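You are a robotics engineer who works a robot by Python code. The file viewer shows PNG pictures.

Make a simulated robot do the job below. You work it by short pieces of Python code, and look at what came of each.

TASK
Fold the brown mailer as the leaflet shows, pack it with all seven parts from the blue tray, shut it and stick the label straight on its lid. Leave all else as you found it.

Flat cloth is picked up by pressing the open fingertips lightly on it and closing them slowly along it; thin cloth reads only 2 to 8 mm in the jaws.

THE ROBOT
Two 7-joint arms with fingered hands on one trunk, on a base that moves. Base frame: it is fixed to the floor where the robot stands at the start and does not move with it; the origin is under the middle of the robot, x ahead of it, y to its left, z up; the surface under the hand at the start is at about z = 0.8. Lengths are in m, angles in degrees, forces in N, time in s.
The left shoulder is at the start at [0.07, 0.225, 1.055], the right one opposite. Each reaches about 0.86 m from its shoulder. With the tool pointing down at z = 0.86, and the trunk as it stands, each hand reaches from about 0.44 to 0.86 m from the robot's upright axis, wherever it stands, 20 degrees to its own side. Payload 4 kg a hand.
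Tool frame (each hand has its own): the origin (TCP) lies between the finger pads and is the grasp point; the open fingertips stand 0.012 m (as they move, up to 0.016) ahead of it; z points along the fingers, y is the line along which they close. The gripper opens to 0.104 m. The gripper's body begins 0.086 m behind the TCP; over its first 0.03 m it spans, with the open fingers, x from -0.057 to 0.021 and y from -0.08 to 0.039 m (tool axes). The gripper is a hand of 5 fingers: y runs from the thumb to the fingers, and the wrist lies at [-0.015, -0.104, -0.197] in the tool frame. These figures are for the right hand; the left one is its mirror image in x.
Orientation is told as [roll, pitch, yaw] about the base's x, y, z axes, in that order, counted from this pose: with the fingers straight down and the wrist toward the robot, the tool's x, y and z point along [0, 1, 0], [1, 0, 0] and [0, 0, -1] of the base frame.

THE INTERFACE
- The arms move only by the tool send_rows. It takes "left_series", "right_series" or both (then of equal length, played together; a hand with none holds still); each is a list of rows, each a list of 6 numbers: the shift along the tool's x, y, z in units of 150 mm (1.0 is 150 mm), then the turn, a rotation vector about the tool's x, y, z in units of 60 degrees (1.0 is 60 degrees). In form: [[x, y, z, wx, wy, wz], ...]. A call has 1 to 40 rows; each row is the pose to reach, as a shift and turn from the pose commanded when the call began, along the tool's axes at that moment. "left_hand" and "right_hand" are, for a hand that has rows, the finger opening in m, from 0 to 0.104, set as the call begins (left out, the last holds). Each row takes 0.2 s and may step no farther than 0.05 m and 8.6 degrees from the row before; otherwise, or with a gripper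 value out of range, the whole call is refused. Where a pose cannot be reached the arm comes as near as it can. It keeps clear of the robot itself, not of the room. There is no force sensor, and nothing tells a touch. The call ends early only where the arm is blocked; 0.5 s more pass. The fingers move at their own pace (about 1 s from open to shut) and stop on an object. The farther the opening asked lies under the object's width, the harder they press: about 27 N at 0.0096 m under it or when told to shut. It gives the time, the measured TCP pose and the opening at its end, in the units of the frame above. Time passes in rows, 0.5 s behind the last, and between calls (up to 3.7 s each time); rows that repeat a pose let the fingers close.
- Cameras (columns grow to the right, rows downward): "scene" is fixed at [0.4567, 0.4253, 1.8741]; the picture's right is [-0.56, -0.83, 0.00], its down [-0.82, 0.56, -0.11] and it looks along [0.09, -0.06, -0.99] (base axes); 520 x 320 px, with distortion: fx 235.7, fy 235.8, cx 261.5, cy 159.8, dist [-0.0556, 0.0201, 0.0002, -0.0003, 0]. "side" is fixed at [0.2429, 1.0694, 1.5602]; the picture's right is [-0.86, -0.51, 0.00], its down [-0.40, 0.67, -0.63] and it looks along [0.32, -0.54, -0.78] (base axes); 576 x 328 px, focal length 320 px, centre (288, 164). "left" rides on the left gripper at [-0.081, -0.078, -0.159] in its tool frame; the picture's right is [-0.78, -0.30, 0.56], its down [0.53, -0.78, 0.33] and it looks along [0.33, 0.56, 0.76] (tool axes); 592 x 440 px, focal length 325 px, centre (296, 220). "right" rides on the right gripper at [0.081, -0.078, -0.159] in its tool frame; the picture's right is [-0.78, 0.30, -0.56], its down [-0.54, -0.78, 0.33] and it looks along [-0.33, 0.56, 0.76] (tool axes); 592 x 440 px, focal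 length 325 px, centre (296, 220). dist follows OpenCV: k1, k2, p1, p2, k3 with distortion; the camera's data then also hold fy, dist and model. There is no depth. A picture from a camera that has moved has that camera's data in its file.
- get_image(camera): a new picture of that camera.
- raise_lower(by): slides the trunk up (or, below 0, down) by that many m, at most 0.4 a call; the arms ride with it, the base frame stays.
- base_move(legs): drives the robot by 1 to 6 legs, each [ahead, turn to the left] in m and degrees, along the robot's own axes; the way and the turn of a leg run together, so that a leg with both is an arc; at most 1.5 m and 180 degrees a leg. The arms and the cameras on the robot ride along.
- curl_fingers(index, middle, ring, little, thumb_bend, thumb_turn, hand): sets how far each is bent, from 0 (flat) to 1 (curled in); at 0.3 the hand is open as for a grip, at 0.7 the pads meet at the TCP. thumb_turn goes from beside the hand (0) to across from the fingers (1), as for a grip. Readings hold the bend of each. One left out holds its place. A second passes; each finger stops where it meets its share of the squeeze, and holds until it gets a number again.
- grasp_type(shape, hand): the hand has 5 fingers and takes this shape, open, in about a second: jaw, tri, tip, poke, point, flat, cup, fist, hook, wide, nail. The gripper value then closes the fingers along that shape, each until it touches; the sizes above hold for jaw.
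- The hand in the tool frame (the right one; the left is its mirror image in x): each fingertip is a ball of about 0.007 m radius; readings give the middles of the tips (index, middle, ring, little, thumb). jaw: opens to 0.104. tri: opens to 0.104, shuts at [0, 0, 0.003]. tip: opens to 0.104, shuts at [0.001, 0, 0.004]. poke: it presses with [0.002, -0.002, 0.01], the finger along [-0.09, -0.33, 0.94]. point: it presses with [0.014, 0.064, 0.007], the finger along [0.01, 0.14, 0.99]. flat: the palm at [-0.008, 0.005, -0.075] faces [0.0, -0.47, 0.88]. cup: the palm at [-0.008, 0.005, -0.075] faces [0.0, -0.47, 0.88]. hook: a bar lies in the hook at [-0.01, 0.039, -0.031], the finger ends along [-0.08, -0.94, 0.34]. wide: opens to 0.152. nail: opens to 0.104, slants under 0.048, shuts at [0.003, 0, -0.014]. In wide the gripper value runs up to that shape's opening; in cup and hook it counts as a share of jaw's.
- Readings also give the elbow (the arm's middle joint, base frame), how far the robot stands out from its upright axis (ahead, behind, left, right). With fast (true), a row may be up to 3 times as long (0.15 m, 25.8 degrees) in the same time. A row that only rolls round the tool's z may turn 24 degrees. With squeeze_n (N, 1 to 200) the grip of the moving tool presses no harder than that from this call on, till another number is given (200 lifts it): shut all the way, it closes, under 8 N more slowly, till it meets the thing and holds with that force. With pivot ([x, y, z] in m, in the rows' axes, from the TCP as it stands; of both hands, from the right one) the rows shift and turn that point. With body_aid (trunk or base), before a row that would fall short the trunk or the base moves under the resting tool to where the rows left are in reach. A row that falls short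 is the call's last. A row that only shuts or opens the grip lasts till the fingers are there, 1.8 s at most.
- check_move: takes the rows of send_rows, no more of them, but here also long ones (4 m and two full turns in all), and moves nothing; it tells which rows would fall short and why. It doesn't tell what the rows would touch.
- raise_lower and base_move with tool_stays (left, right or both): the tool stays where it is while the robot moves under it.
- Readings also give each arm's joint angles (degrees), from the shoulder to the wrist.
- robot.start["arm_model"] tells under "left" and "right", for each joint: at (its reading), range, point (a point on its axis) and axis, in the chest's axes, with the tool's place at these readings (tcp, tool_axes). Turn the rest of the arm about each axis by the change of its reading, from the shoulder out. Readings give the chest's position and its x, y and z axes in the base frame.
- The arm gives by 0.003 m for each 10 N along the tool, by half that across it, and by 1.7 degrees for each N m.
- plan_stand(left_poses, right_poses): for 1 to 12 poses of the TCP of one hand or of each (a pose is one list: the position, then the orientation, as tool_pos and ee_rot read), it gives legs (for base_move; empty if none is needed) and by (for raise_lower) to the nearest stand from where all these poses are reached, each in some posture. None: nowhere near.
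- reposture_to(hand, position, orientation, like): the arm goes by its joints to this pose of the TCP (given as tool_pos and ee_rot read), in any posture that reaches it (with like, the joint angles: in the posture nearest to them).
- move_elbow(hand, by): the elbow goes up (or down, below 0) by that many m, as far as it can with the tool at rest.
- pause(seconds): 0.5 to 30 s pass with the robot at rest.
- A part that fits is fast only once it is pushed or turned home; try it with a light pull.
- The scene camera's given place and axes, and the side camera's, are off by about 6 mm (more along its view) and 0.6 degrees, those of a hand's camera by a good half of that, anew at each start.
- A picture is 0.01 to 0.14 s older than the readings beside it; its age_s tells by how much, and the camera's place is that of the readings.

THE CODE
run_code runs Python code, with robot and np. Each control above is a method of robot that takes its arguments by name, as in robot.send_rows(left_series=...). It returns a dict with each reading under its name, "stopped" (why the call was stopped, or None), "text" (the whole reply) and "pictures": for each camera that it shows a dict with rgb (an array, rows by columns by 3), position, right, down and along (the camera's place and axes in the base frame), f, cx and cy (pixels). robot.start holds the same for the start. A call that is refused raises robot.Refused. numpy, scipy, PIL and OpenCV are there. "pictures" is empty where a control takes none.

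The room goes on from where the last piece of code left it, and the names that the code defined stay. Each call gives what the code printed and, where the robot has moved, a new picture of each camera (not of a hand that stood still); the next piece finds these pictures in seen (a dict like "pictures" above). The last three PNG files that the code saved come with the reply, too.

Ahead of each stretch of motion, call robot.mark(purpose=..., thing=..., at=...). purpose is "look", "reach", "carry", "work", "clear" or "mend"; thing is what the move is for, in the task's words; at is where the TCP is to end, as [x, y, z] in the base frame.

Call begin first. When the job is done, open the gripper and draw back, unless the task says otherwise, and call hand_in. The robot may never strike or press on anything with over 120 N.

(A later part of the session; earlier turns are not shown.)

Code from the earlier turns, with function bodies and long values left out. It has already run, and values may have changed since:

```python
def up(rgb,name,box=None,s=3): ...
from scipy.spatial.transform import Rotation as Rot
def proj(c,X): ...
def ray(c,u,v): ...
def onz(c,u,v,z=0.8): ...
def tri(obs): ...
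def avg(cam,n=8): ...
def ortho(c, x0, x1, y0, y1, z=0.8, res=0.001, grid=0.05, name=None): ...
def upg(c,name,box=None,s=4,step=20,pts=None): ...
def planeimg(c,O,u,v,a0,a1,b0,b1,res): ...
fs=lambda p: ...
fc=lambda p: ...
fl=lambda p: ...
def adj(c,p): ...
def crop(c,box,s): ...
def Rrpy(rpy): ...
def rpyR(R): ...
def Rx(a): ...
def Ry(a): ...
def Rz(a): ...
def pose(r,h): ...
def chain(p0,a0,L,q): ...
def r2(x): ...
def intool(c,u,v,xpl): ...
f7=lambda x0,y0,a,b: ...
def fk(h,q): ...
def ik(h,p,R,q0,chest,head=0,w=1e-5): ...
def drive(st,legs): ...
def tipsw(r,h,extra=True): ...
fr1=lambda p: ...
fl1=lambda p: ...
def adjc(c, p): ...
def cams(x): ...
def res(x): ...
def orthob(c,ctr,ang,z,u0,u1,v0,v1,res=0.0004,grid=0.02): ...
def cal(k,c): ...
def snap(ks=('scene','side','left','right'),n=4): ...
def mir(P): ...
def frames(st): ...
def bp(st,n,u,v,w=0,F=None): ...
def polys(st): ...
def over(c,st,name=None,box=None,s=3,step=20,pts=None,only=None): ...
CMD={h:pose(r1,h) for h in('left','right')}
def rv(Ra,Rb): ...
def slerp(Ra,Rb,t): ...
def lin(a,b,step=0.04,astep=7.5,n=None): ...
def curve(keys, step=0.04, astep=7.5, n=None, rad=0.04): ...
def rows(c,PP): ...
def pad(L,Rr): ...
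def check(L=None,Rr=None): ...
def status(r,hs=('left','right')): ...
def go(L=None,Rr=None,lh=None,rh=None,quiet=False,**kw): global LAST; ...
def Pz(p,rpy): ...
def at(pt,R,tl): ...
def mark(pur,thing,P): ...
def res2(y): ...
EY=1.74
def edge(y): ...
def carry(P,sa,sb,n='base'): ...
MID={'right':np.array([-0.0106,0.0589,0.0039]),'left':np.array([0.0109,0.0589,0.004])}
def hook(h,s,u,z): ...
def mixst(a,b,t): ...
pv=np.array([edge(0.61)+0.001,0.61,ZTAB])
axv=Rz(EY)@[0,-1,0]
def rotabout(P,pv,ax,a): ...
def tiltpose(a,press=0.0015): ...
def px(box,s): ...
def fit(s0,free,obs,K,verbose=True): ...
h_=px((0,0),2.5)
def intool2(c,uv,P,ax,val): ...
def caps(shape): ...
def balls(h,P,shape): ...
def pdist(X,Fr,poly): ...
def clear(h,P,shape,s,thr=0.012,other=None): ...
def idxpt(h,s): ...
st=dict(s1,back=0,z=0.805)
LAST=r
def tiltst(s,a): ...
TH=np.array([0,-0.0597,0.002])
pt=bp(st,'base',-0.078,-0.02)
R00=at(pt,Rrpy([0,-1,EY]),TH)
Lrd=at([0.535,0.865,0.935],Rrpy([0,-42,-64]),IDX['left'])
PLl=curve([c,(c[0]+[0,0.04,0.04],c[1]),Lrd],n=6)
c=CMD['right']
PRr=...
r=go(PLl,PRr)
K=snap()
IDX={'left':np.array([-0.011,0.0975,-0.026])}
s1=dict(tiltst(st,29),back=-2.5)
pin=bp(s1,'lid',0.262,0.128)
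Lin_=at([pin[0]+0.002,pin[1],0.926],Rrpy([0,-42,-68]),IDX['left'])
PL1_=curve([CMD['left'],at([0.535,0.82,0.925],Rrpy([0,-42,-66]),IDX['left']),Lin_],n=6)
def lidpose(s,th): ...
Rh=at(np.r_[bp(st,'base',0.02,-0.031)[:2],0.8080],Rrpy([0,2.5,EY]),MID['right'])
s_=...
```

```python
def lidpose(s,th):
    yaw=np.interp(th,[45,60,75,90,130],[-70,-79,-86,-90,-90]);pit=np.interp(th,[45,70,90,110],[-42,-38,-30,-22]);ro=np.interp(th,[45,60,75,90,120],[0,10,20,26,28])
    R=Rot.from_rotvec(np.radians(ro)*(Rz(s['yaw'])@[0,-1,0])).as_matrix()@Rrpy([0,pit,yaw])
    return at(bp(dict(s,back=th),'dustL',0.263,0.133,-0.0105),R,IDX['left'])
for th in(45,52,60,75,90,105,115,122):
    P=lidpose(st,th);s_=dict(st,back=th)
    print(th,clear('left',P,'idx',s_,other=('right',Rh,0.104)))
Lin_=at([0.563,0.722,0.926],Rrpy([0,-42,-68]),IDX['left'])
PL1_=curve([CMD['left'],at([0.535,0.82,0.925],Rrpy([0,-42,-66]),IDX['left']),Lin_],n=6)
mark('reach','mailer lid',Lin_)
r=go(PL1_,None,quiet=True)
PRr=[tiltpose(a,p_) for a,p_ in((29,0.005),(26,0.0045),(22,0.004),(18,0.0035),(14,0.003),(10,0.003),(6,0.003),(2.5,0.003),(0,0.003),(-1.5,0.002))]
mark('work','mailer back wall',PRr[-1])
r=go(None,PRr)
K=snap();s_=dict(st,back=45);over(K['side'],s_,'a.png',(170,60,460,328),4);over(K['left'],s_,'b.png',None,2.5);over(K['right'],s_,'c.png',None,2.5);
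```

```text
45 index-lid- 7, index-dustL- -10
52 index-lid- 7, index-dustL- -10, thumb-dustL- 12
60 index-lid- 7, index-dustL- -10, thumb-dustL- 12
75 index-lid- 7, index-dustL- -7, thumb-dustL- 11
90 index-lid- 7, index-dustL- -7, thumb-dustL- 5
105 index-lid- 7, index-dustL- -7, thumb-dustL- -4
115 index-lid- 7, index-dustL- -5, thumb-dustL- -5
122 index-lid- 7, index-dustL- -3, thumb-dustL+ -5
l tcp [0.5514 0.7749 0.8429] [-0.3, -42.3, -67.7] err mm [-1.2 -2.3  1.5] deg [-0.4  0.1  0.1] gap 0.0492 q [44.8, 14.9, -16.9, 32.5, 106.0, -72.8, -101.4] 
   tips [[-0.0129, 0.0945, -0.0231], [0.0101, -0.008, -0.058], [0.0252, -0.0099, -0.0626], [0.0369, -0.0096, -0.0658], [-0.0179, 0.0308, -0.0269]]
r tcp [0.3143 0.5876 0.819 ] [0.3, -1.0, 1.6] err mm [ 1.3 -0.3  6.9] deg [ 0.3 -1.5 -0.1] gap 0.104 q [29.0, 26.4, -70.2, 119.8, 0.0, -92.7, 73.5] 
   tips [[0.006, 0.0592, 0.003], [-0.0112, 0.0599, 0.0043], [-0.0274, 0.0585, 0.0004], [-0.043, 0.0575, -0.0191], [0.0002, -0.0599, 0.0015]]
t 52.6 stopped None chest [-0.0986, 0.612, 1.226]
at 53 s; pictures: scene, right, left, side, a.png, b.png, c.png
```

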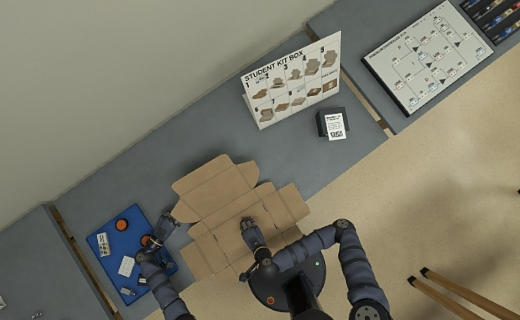

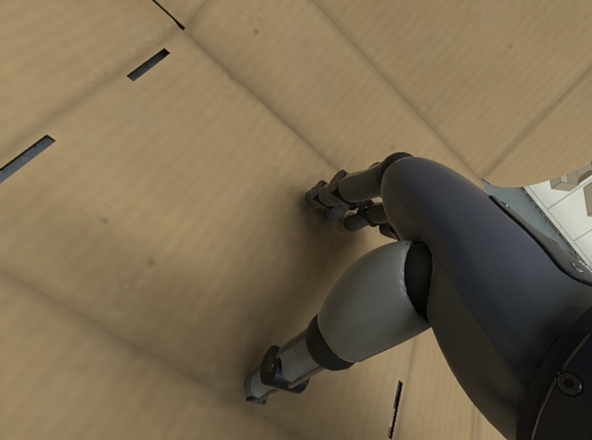

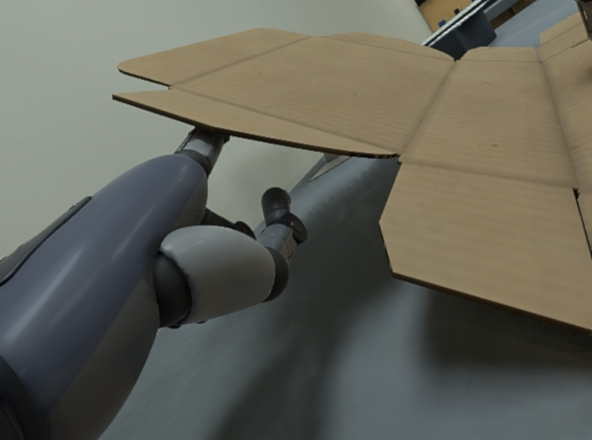

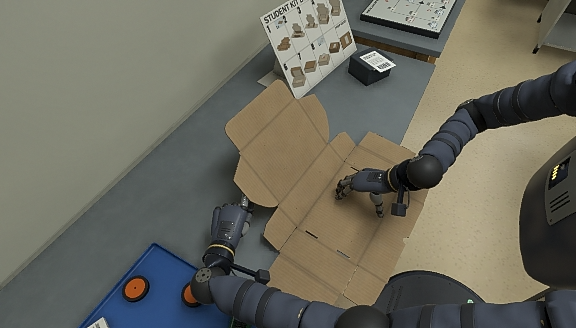

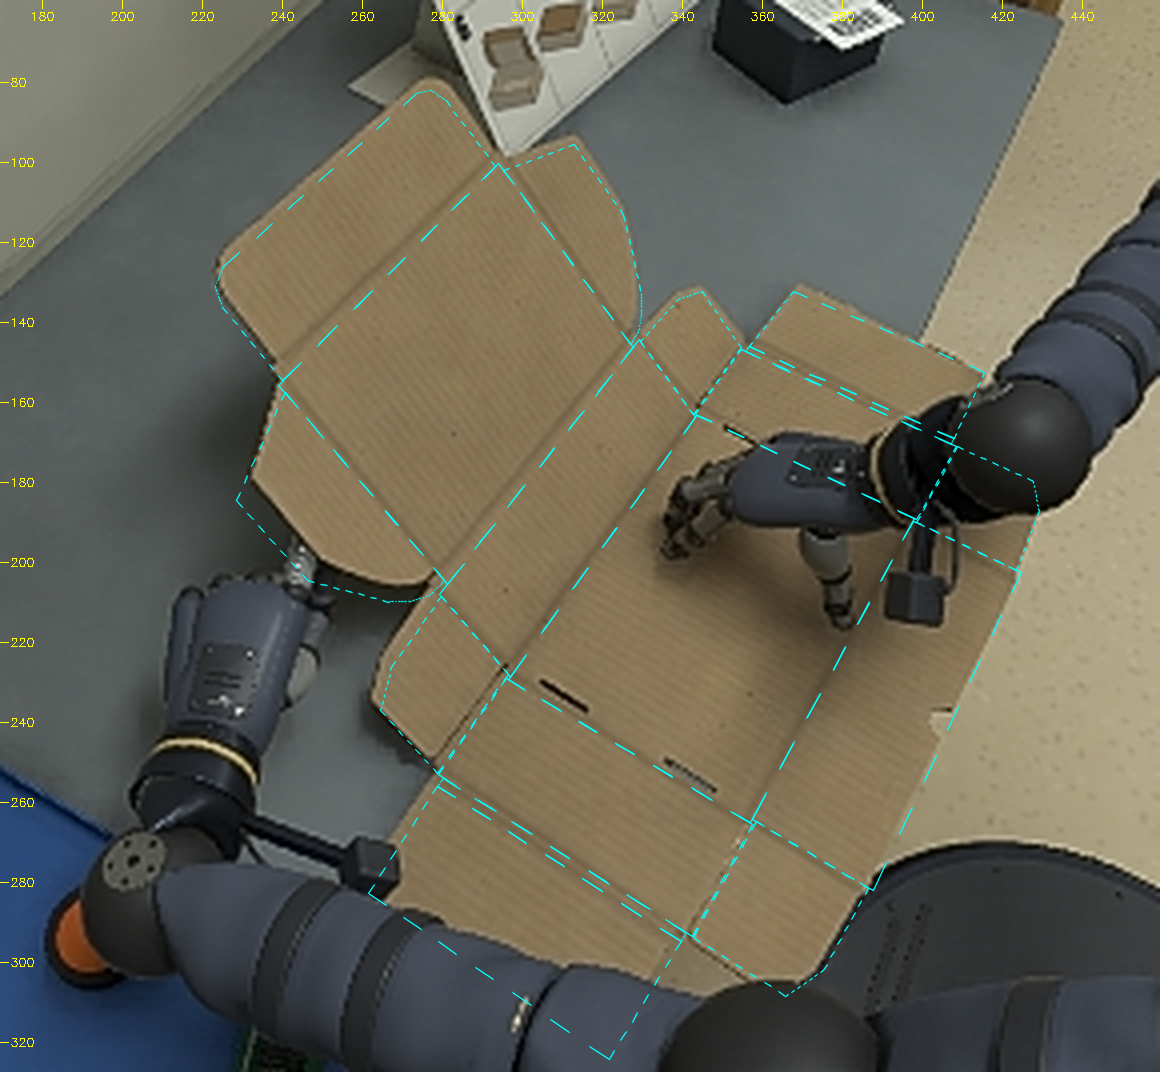

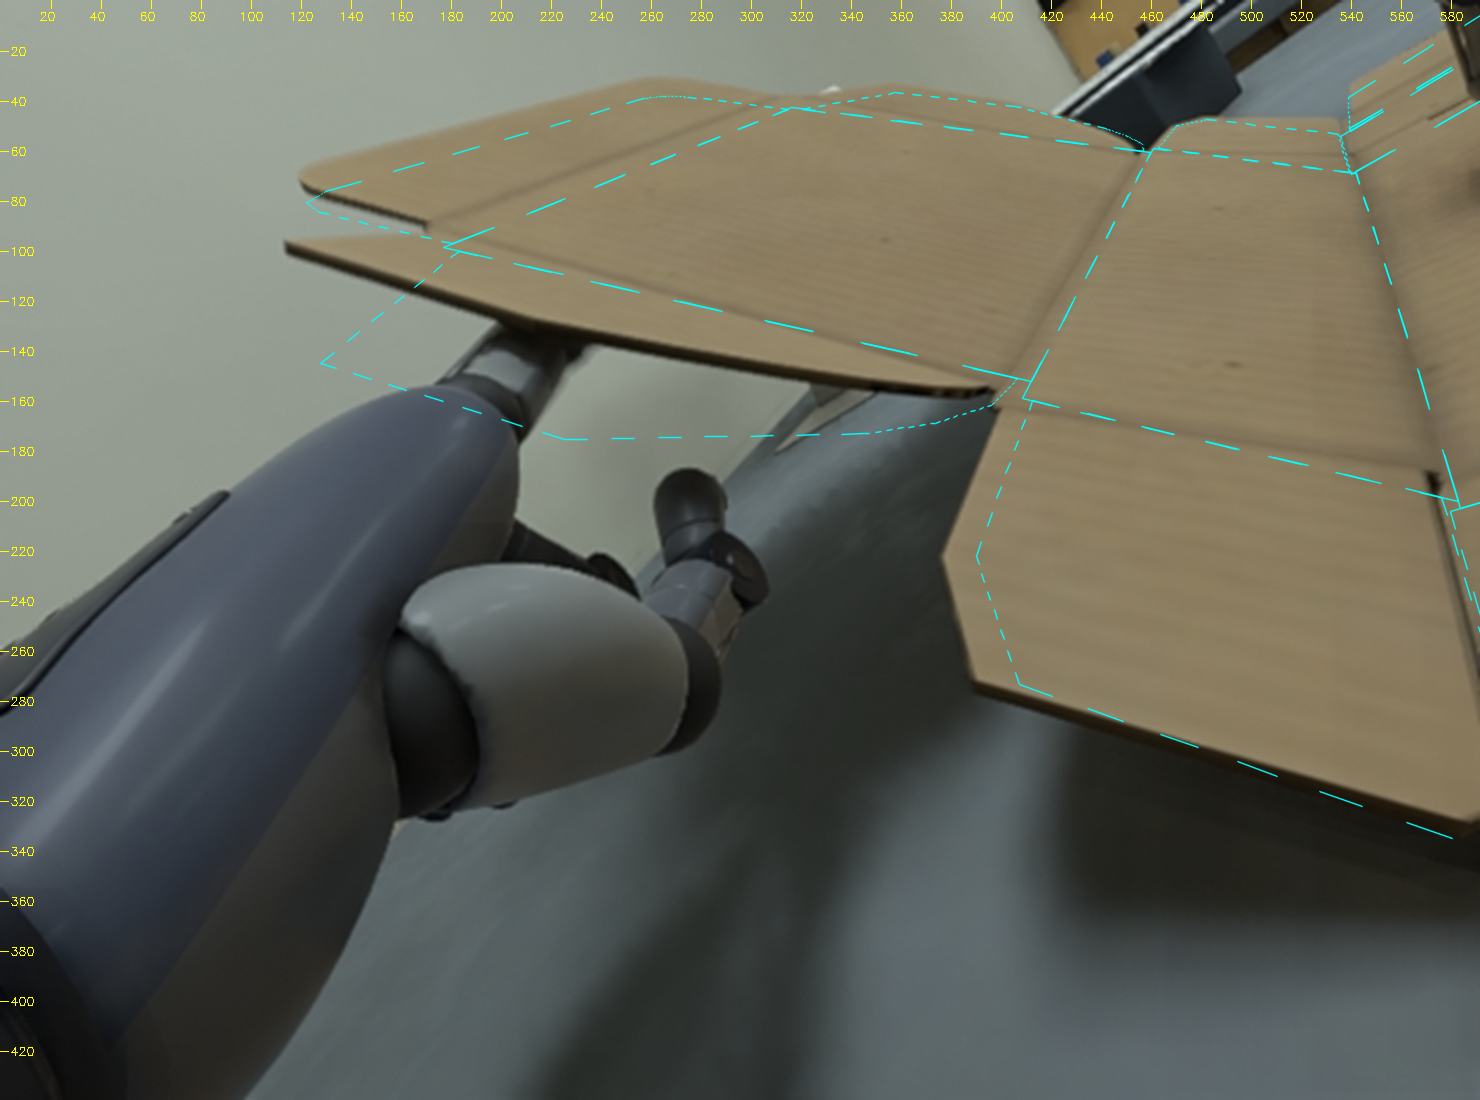

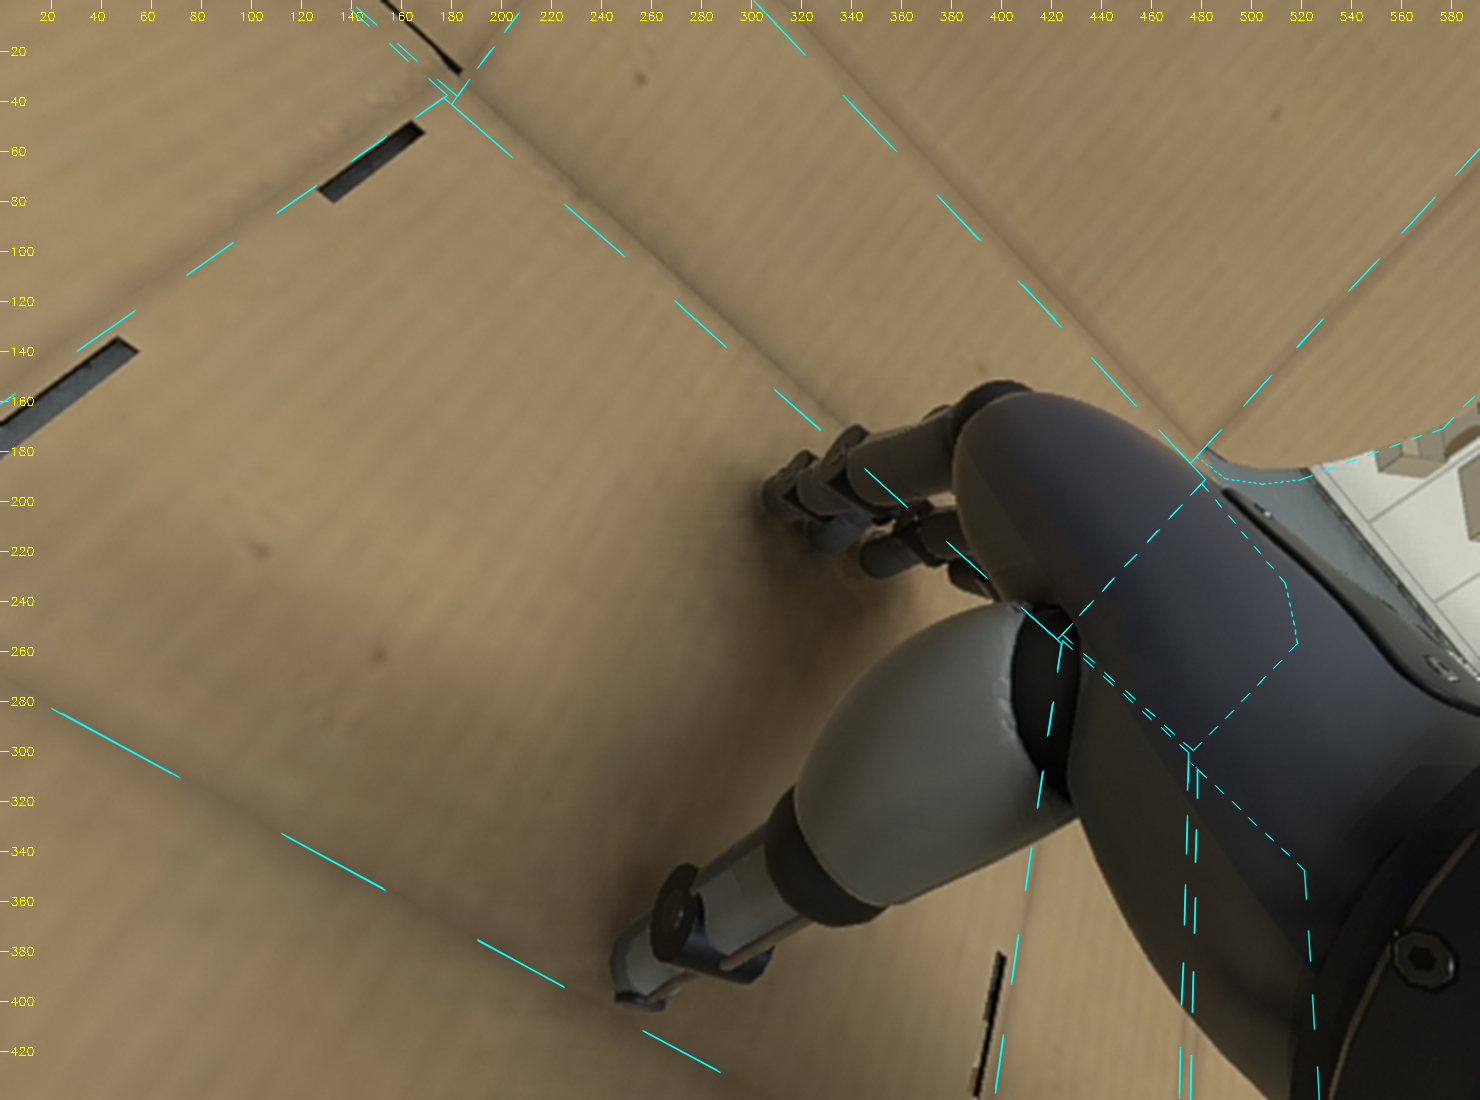

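```python
g4=px((170,60),4)
ob=[('side','dustL',0.301,0.19,g4(250,478)),('side','dustR',0.301,-0.19,g4(577,135)),('side','base',0.0885,0.131,g4(506,666)),('side','innR',0.0805,-0.293,g4(799,285)),('side','base',-0.0885,0.131,g4(748,820)),('side','ebR',0.146,-0.211,g4(700,285)),
('left','dustL',0.301,0.19,h_(284,240)),('left','base',0.0885,0.131,h_(1432,472)),('left','ebL',0.146,0.211,h_(972,680)),('left','ebL',0.158,0.187,h_(941,555)),('left','lid',0.331,0.118,h_(427,222)),('left','lid',0.165,0.122,h_(996,386)),
('right','base',0.0885,0.131,h_(461,73)),('right','base',0.046,0.127,h_(372,161)),('right','base',0.064,-0.127,h_(1000,953))]
ob=ob[:-1]+[('right','base',-0.028,-0.127,h_(1000,953))]
s1=fit(dict(st,back=42),{'x':0.005,'y':0.005,'z':0.005,'yaw':3,'tilt':4,'roll':3,'back':10,'lid':10,'dustL':20},ob,K)
```

```text
{'x': 0.3318, 'y': 0.6031, 'z': 0.8075, 'yaw': -3.2, 'tilt': 3.9, 'roll': -0.2, 'back': 35.2, 'lid': 8.6, 'dustL': 17.5} res [3.2 0.5 1.5 0.4 2.3 0.4 0.5 2.1 0.9 0.7 1.3 0.6 0.2 0.3 0.8]
at 53 s; pictures: none, as the robot has not moved
```

```python
st=dict(st,x=s1['x'],y=s1['y'],yaw=s1['yaw'])
def lidpose(s,th):
    yaw=np.interp(th,[40,55,70,85,130],[-69,-79,-87,-92,-92]);pit=np.interp(th,[40,65,85,105],[-42,-38,-30,-22]);ro=np.interp(th,[40,55,70,85,115],[0,10,20,26,28])
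    R=Rot.from_rotvec(np.radians(ro)*(Rz(s['yaw'])@[0,-1,0])).as_matrix()@Rrpy([0,pit,yaw])
    return at(bp(dict(s,back=th,lid=9),'lid',0.265,0.128,-0.0105),R,IDX['left'])
c=CMD['right'];tipR=c[0]+c[1]@MID['right'];print(tipR)
Rh=at(tipR+[0,0,-0.004],Rrpy([0,1.5,EY]),MID['right']);Rtrue=at(np.r_[tipR[:2],0.811],Rrpy([0,0,EY]),MID['right'])
for th in(42,60,80,95,100,105,110):
    print(th,clear('left',lidpose(st,th),'idx',dict(st,back=th,lid=9,dustL=18),0.005),'|',clear('right',Rtrue,0.104,dict(st,back=th,lid=9,dustL=18),0.012))
PLl=[CMD['left']]+[lidpose(st,a) for a in(42,47,53,59,65,71,77,83,89,94,99,103,106)]
print(np.linalg.norm(PLl[1][0]-PLl[0][0]))
check(PLl,[Rh])
mark('work','mailer back wall',PLl[-1])
r=go(PLl,[Rh])
K=snap();s_=dict(st,back=105,lid=9,dustL=18);over(K['side'],s_,'a.png',(220,60,460,328),4);over(K['left'],s_,'b.png',None,2.5);over(K['scene'],s_,'c.png',(160,150,320,310),7);
```

```text
[0.37217576 0.57913565 0.80766558]
42 index-lid- 3, index-dustL- 3 | index-base+ -0, middle-base+ -1, ring-base+ 3, thumb-base+ -0, thumb-front+ 4, middle-TABLE 1
60 index-lid- 3, index-dustL- 3 | index-base+ -0, middle-base+ -1, ring-base+ 3, thumb-base+ -0, thumb-front+ 4, middle-TABLE 1
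80 index-lid- 3, index-dustL- 3 | index-base+ -0, middle-base+ -1, ring-base+ 3, thumb-base+ -0, thumb-front+ 4, middle-TABLE 1
95 index-lid- 3, index-dustL- 2 | index-base+ -0, middle-base+ -1, ring-base+ 3, thumb-base+ -0, thumb-front+ 4, middle-TABLE 1
100 index-lid- 3, index-dustL- 2 | index-base+ -0, middle-base+ -1, ring-base+ 3, thumb-base+ -0, thumb-front+ 4, middle-TABLE 1
105 index-lid- 3, index-dustL- 2 | index-base+ -0, middle-base+ -1, ring-base+ 3, thumb-base+ -0, thumb-front+ 4, middle-TABLE 1
110 index-lid- 3, index-dustL- 2 | index-base+ -0, middle-base+ -1, ring-base+ 3, thumb-base+ -0, thumb-front+ 4, middle-back+ 11, ring-back+ 11, middle-TABLE 1
0.006012334615925449
14 rows: every row is in reach
left fingertips at the last pose, as now bent (base frame): [[0.368, 0.728, 0.985], [0.399, 0.837, 0.975], [0.41, 0.84, 0.985], [0.419, 0.842, 0.994], [0.378, 0.79, 0.951]]
right fingertips at the last pose, as now bent (base frame): [[0.371, 0.597, 0.807], [0.371, 0.58, 0.806], [0.372, 0.563, 0.81], [0.371, 0.548, 0.829], [0.252, 0.587, 0.81]]
l tcp [0.4129 0.8073 0.9259] [29.5, -20.3, -102.9] err mm [ 1.6 -0.6  0. ] deg [-0.4 -0.1 -0.1] gap 0.0482 q [23.6, 38.8, -18.8, 94.9, 99.7, -72.6, -93.9] 
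   tips [[-0.0026, 0.0919, -0.0209], [0.0101, -0.008, -0.058], [0.0252, -0.0099, -0.0626], [0.0369, -0.0096, -0.0658], [-0.0179, 0.0308, -0.0269]]
r tcp [0.3121 0.5878 0.8153] [0.3, 0.0, 2.1] err mm [-1.  -0.1  6.2] deg [ 0.4 -1.5  0.4] gap 0.104 q [29.0, 26.4, -69.9, 119.3, 1.2, -92.2, 73.1] 
   tips [[0.006, 0.0592, 0.003], [-0.0109, 0.0594, 0.0037], [-0.0274, 0.0585, 0.0004], [-0.043, 0.0575, -0.0191], [0.0002, -0.0599, 0.0015]]
t 56.4 stopped None chest [-0.1, 0.6135, 1.2244]
at 56 s; pictures: scene, right, left, side, a.png, b.png, c.png
```

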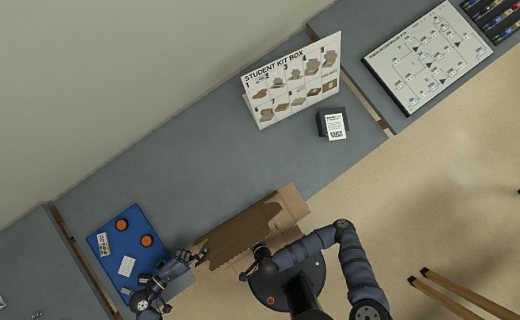

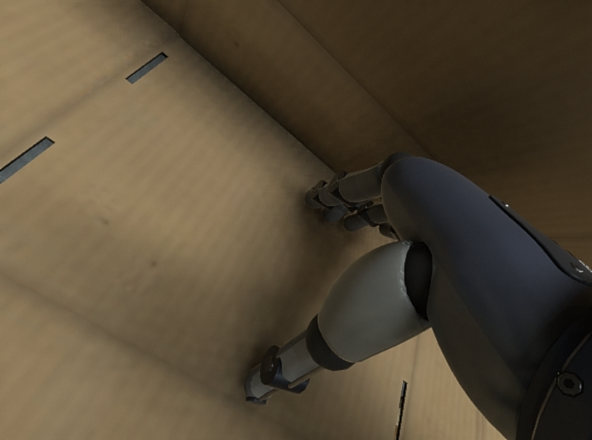

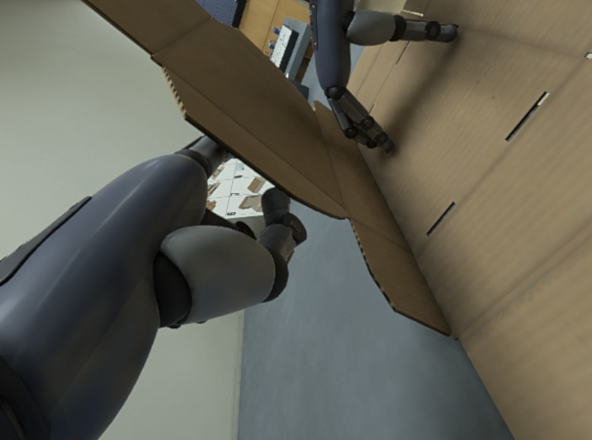

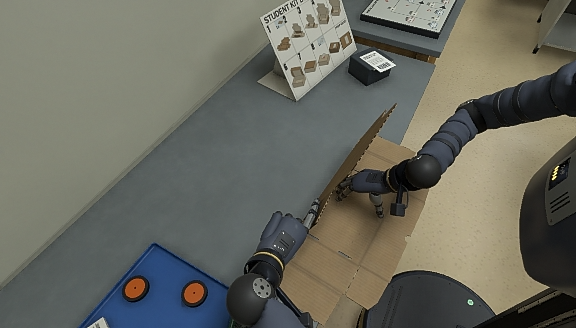

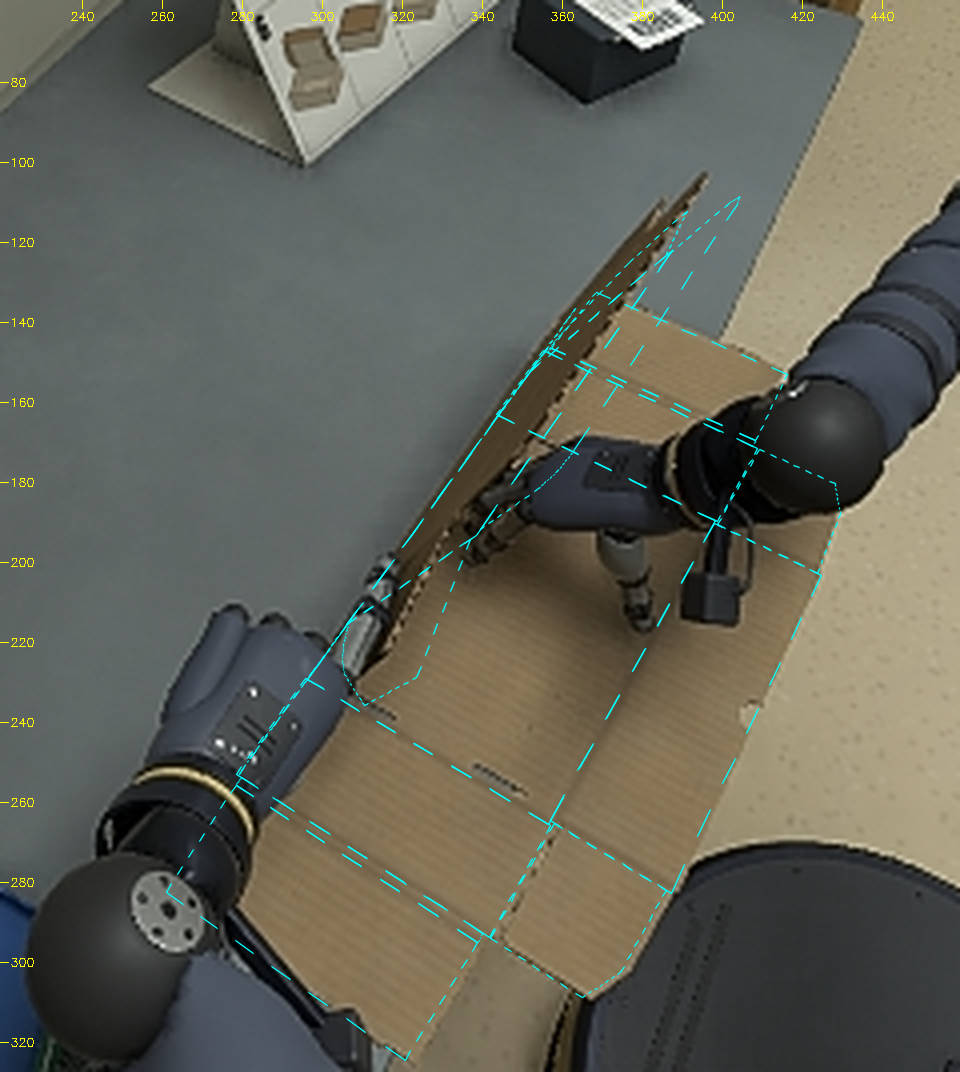

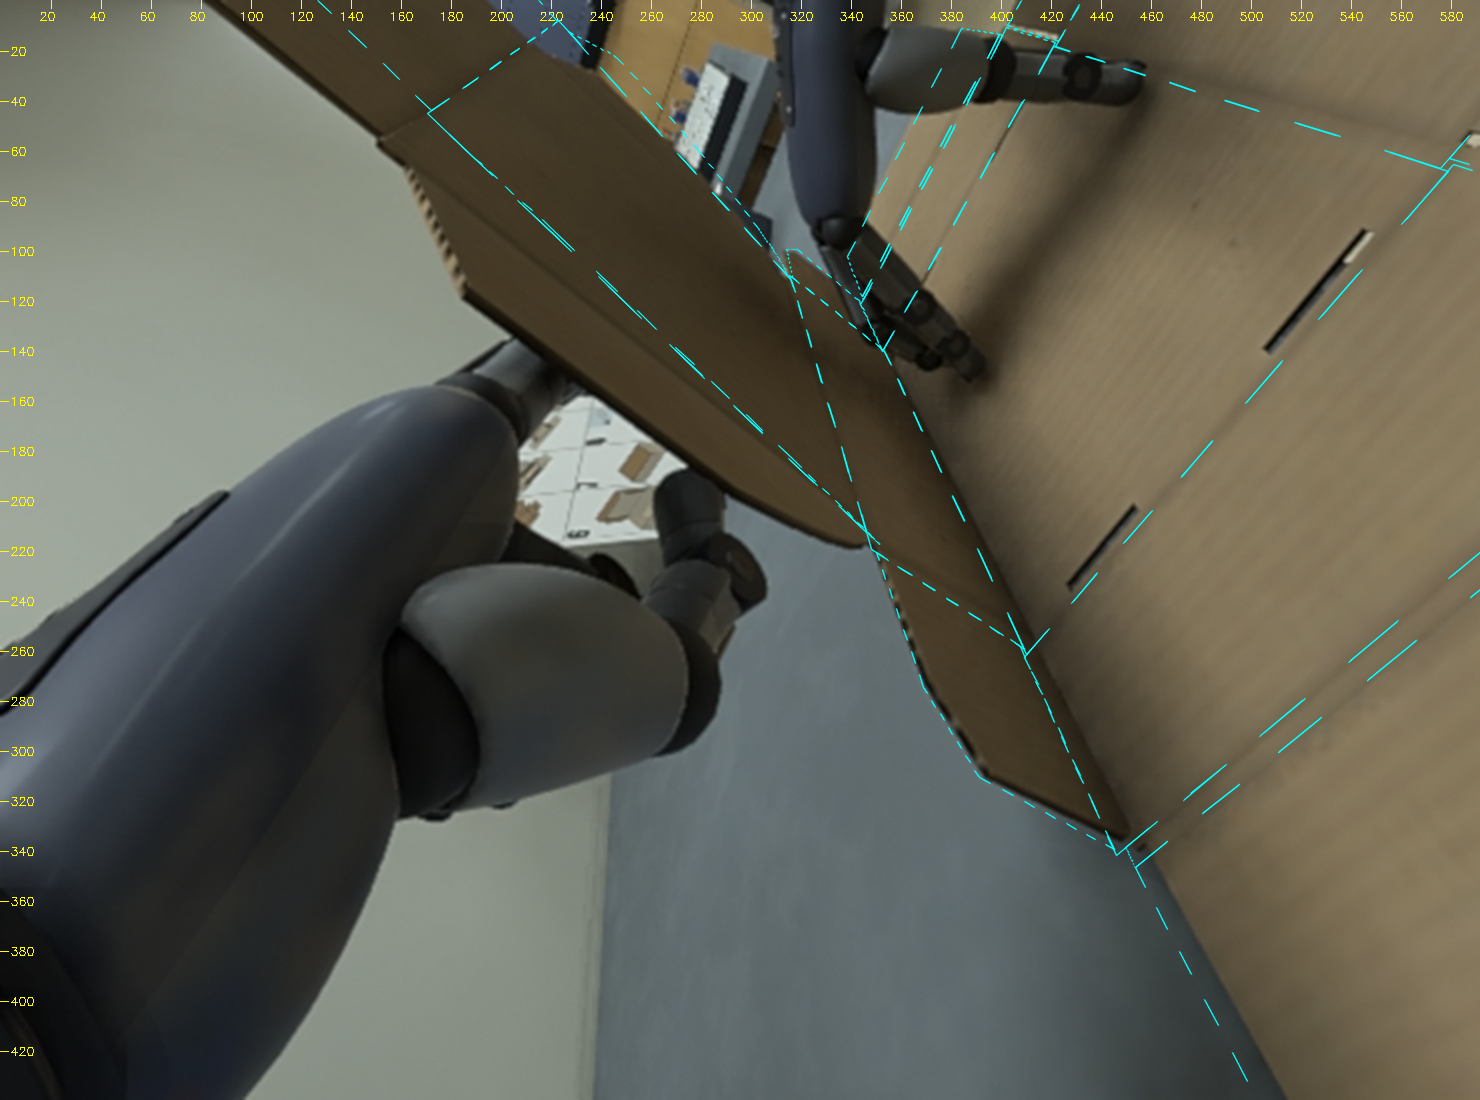

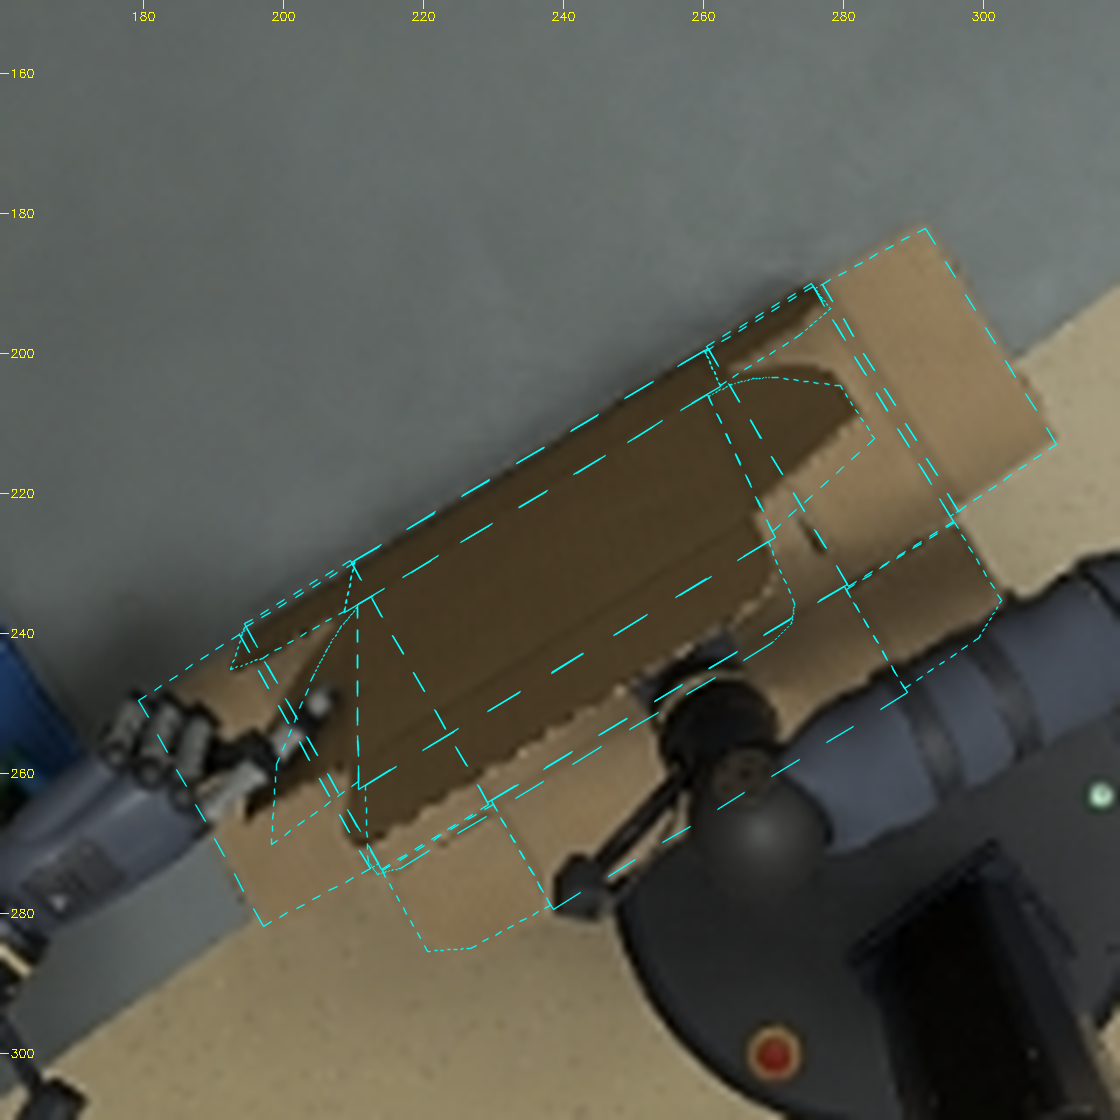

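```python
g7=px((160,150),7)
ob=[('left','dustL',0.301,0.19,h_(467,290)),('left','base',0.0885,0.131,h_(1040,640)),('left','ebL',0.146,0.211,h_(988,768)),('left','lid',0.331,0.118,h_(382,138)),('left','lid',0.165,0.122,h_(866,540)),('left','base',0.046,0.127,h_(1103,547)),('left','base',-0.046,0.127,h_(1318,291)),
('scene','dustR',0.301,-0.19,g7(858,408)),('scene','innR',0.0805,-0.293,g7(922,224)),('scene','innR',-0.0805,-0.293,g7(1057,440)),('scene','dustL',0.301,0.19,g7(246,822))]
s1=fit(dict(st,back=103),{'x':0.005,'y':0.005,'z':0.002,'yaw':3,'tilt':2,'back':10,'lid':10,'dustL':20},ob,K)
PLl=[lidpose(st,a) for a in(102,96,89,82,76)]
mark('clear','mailer back wall',PLl[-1])
r=go(PLl,None)
K=snap();s_=dict(st,back=85,lid=0,dustL=5);over(K['side'],s_,'a.png',(220,60,460,328),4);over(K['left'],s_,'b.png',None,2.5);over(K['scene'],s_,'c.png',(160,150,320,310),7);
```

```text
{'x': 0.3281, 'y': 0.603, 'z': 0.8056, 'yaw': -1.8, 'tilt': 0.2, 'back': 101.5, 'lid': 7.5, 'dustL': 9.8} res [0.2 1.7 0.1 2.4 2.8 0.3 0.6 1.  0.4 0.6 1.2]
l tcp [0.4995 0.7888 0.9128] [26.8, -32.6, -103.9] err mm [-1.7 -0.6  0.5] deg [-0.3  0.  -0.1] gap 0.0475 q [40.3, 24.9, -21.3, 59.6, 105.6, -82.1, -107.0] 
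   tips [[-0.0062, 0.0915, -0.0205], [0.0101, -0.008, -0.058], [0.0252, -0.0099, -0.0626], [0.0369, -0.0096, -0.0658], [-0.0179, 0.0308, -0.0269]]
r tcp [0.3121 0.5877 0.8149] [0.3, 0.1, 2.1] err mm [-1.  -0.2  5.8] deg [ 0.3 -1.4  0.4] gap 0.104 q [29.0, 26.3, -69.9, 119.2, 1.3, -92.2, 73.0] 
   tips [[0.006, 0.0592, 0.003], [-0.0109, 0.0594, 0.0037], [-0.0274, 0.0585, 0.0004], [-0.043, 0.0575, -0.0191], [0.0002, -0.0599, 0.0015]]
t 58.6 stopped None chest [-0.1, 0.6136, 1.2243]
at 59 s; pictures: scene, left, side, a.png, b.png, c.png
```

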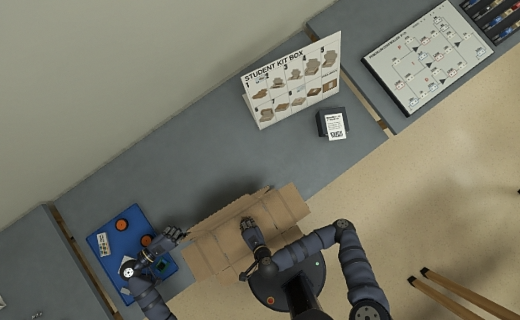

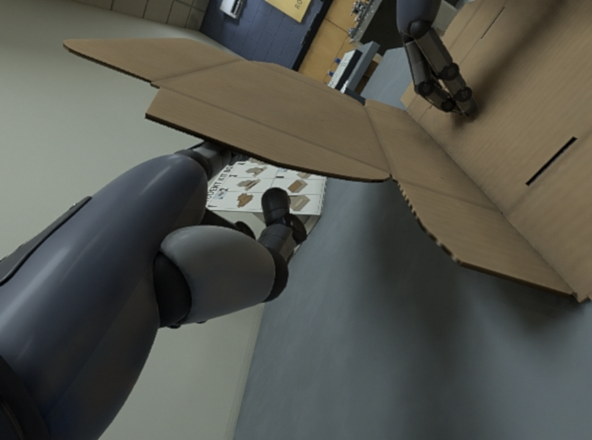

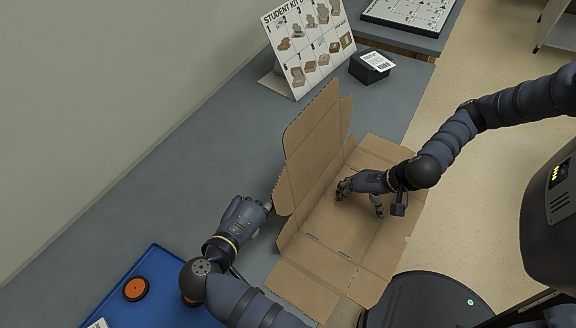

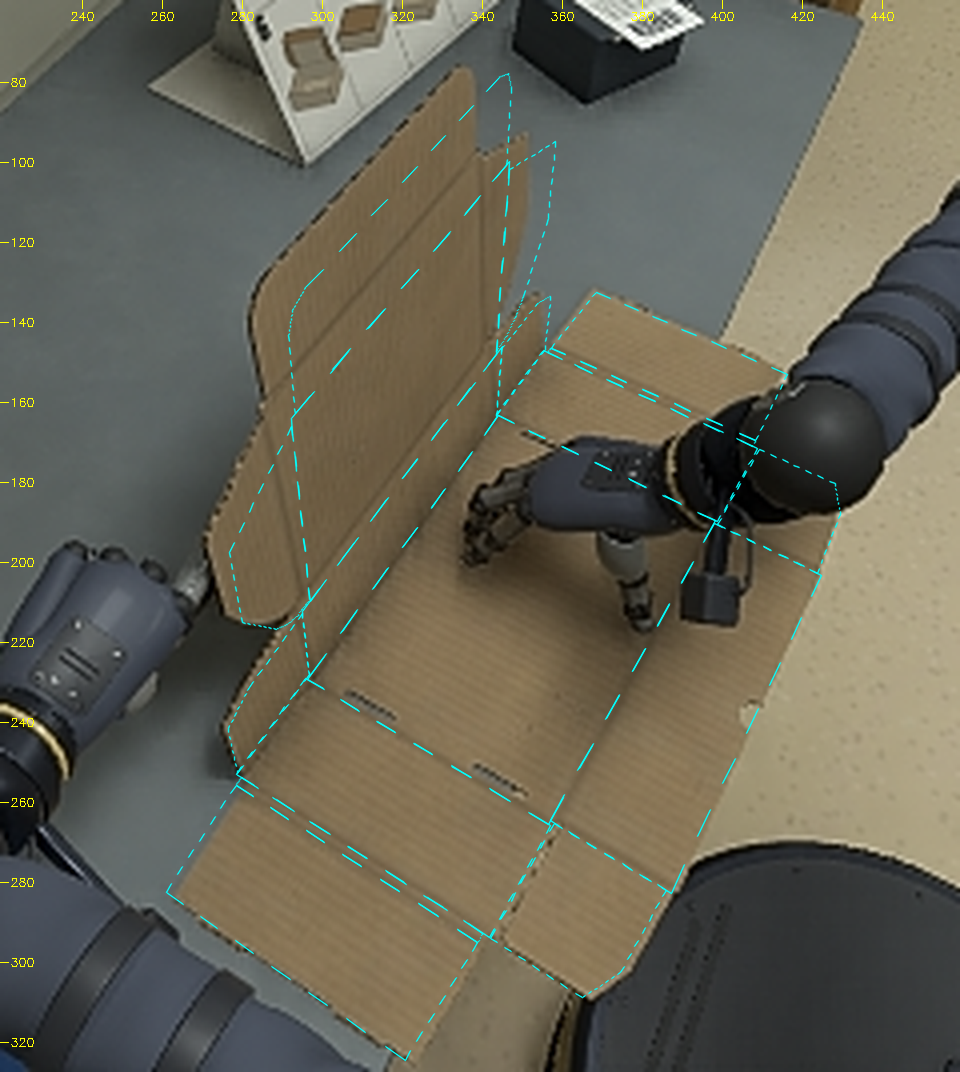

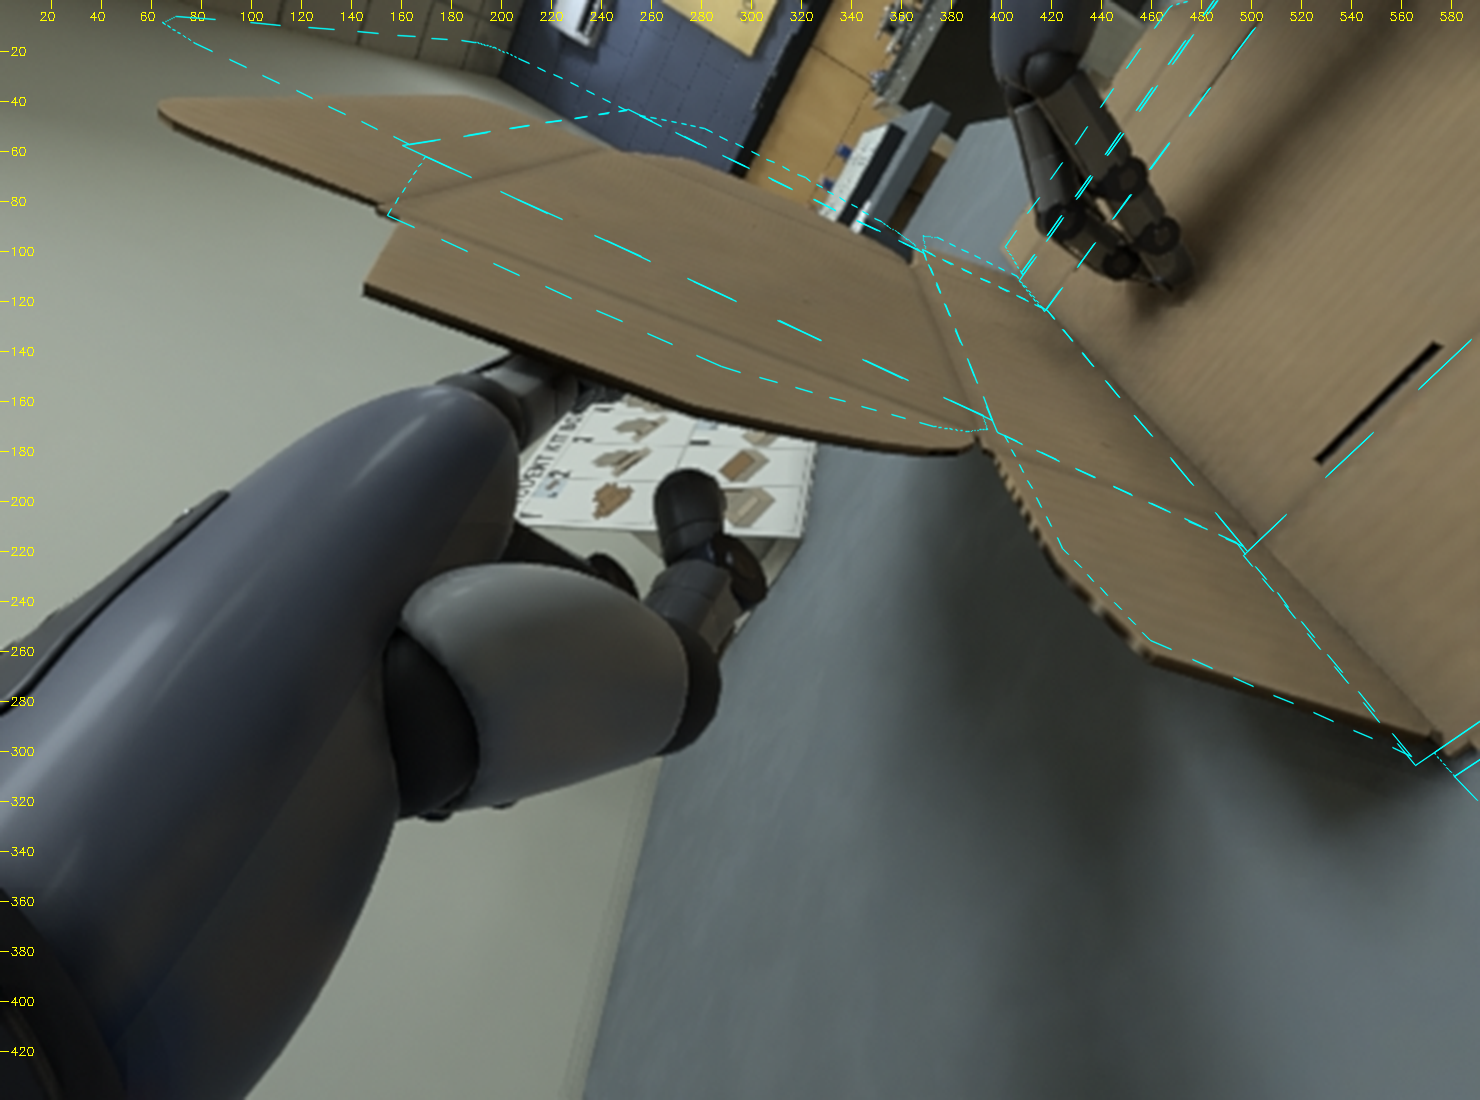

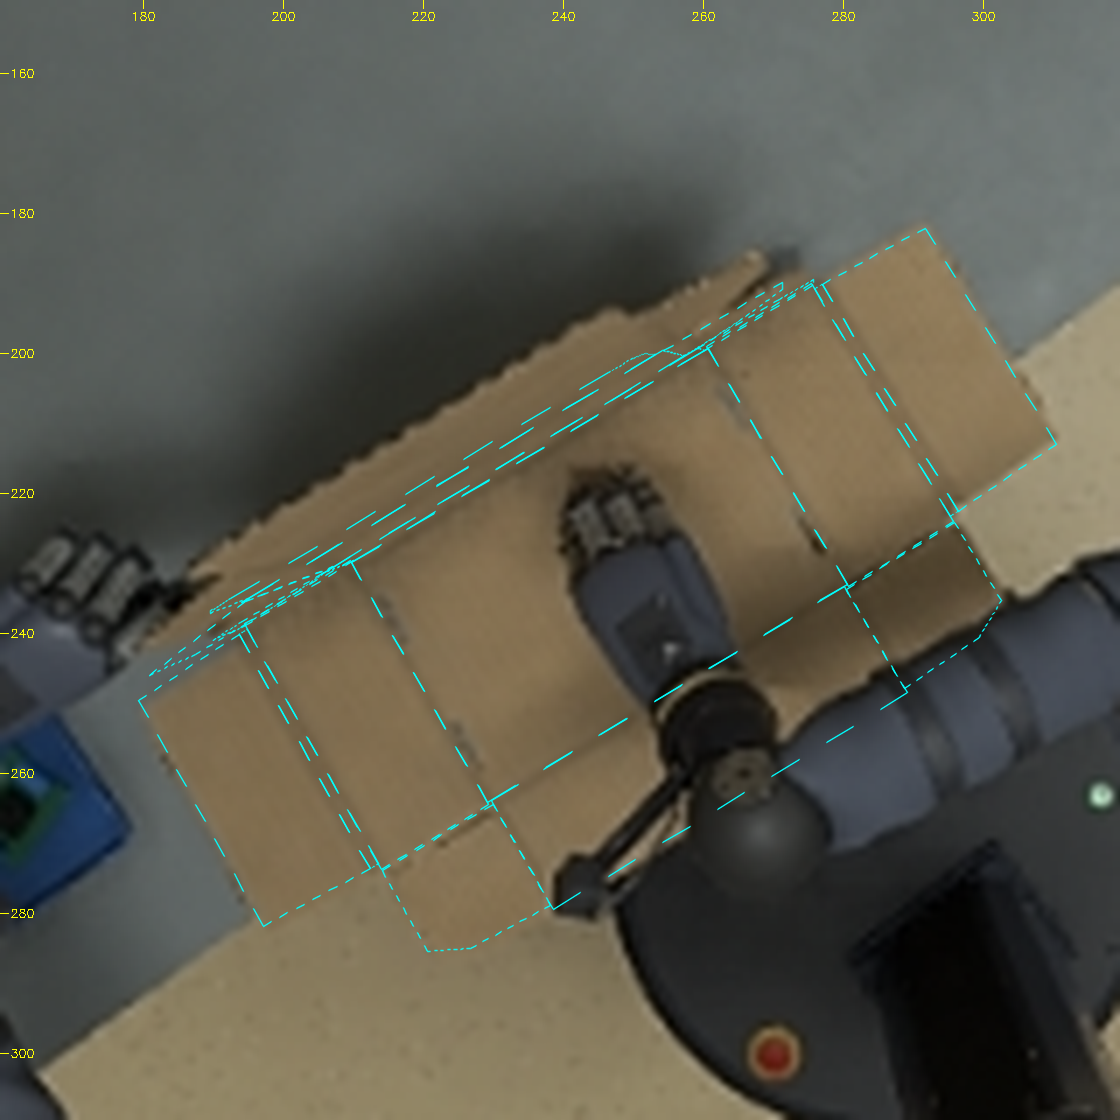

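```python
gs=px((220,60),4)
ob=[('left','dustL',0.301,0.19,h_(365,284)),('left','ebL',0.146,0.211,h_(1148,655)),('left','lid',0.331,0.118,h_(381,203)),('left','lid',0.165,0.122,h_(975,438)),('left','base',0.046,0.127,h_(1374,407)),('left','lid',0.331,-0.12,h_(622,150)),
('scene','innR',0.0805,-0.293,g7(922,224)),('scene','innR',-0.0805,-0.293,g7(1057,440)),('side','dustR',0.301,-0.19,gs(528,133)),('side','innR',0.0805,-0.293,gs(593,290)),('side','innL',-0.0805,0.293,gs(408,1062)),('side','base',-0.0885,0.131,gs(557,826)),('side','lid',0.331,-0.12,gs(479,155)),('side','lid',0.331,0.12,gs(263,398))]
s2=fit(dict(s1,back=80,lid=2,dustL=5,tilt=0),{'x':0.005,'y':0.005,'z':0.002,'yaw':3,'back':10,'lid':10,'dustL':20},ob,K)
p,R=pose(LAST,'left');tip=p+R@np.array(LAST['left_fingertips'][0]);Fr=frames(s2)['lid'];print((tip-Fr[1])@Fr[0])
print(clear('left',(p,R),'idx',s2))
```

```text
{'x': 0.3303, 'y': 0.604, 'z': 0.8064, 'yaw': -2.5, 'back': 78.9, 'lid': 2.4, 'dustL': 5.2} res [0.  1.2 2.1 0.4 0.9 1.7 0.5 0.5 0.6 0.4 2.1 0.4 0.2 3.5]
[ 0.26038219  0.12750619 -0.01699449]
index-lid- 1, index-dustL- -2
at 59 s; pictures: none, as the robot has not moved
```

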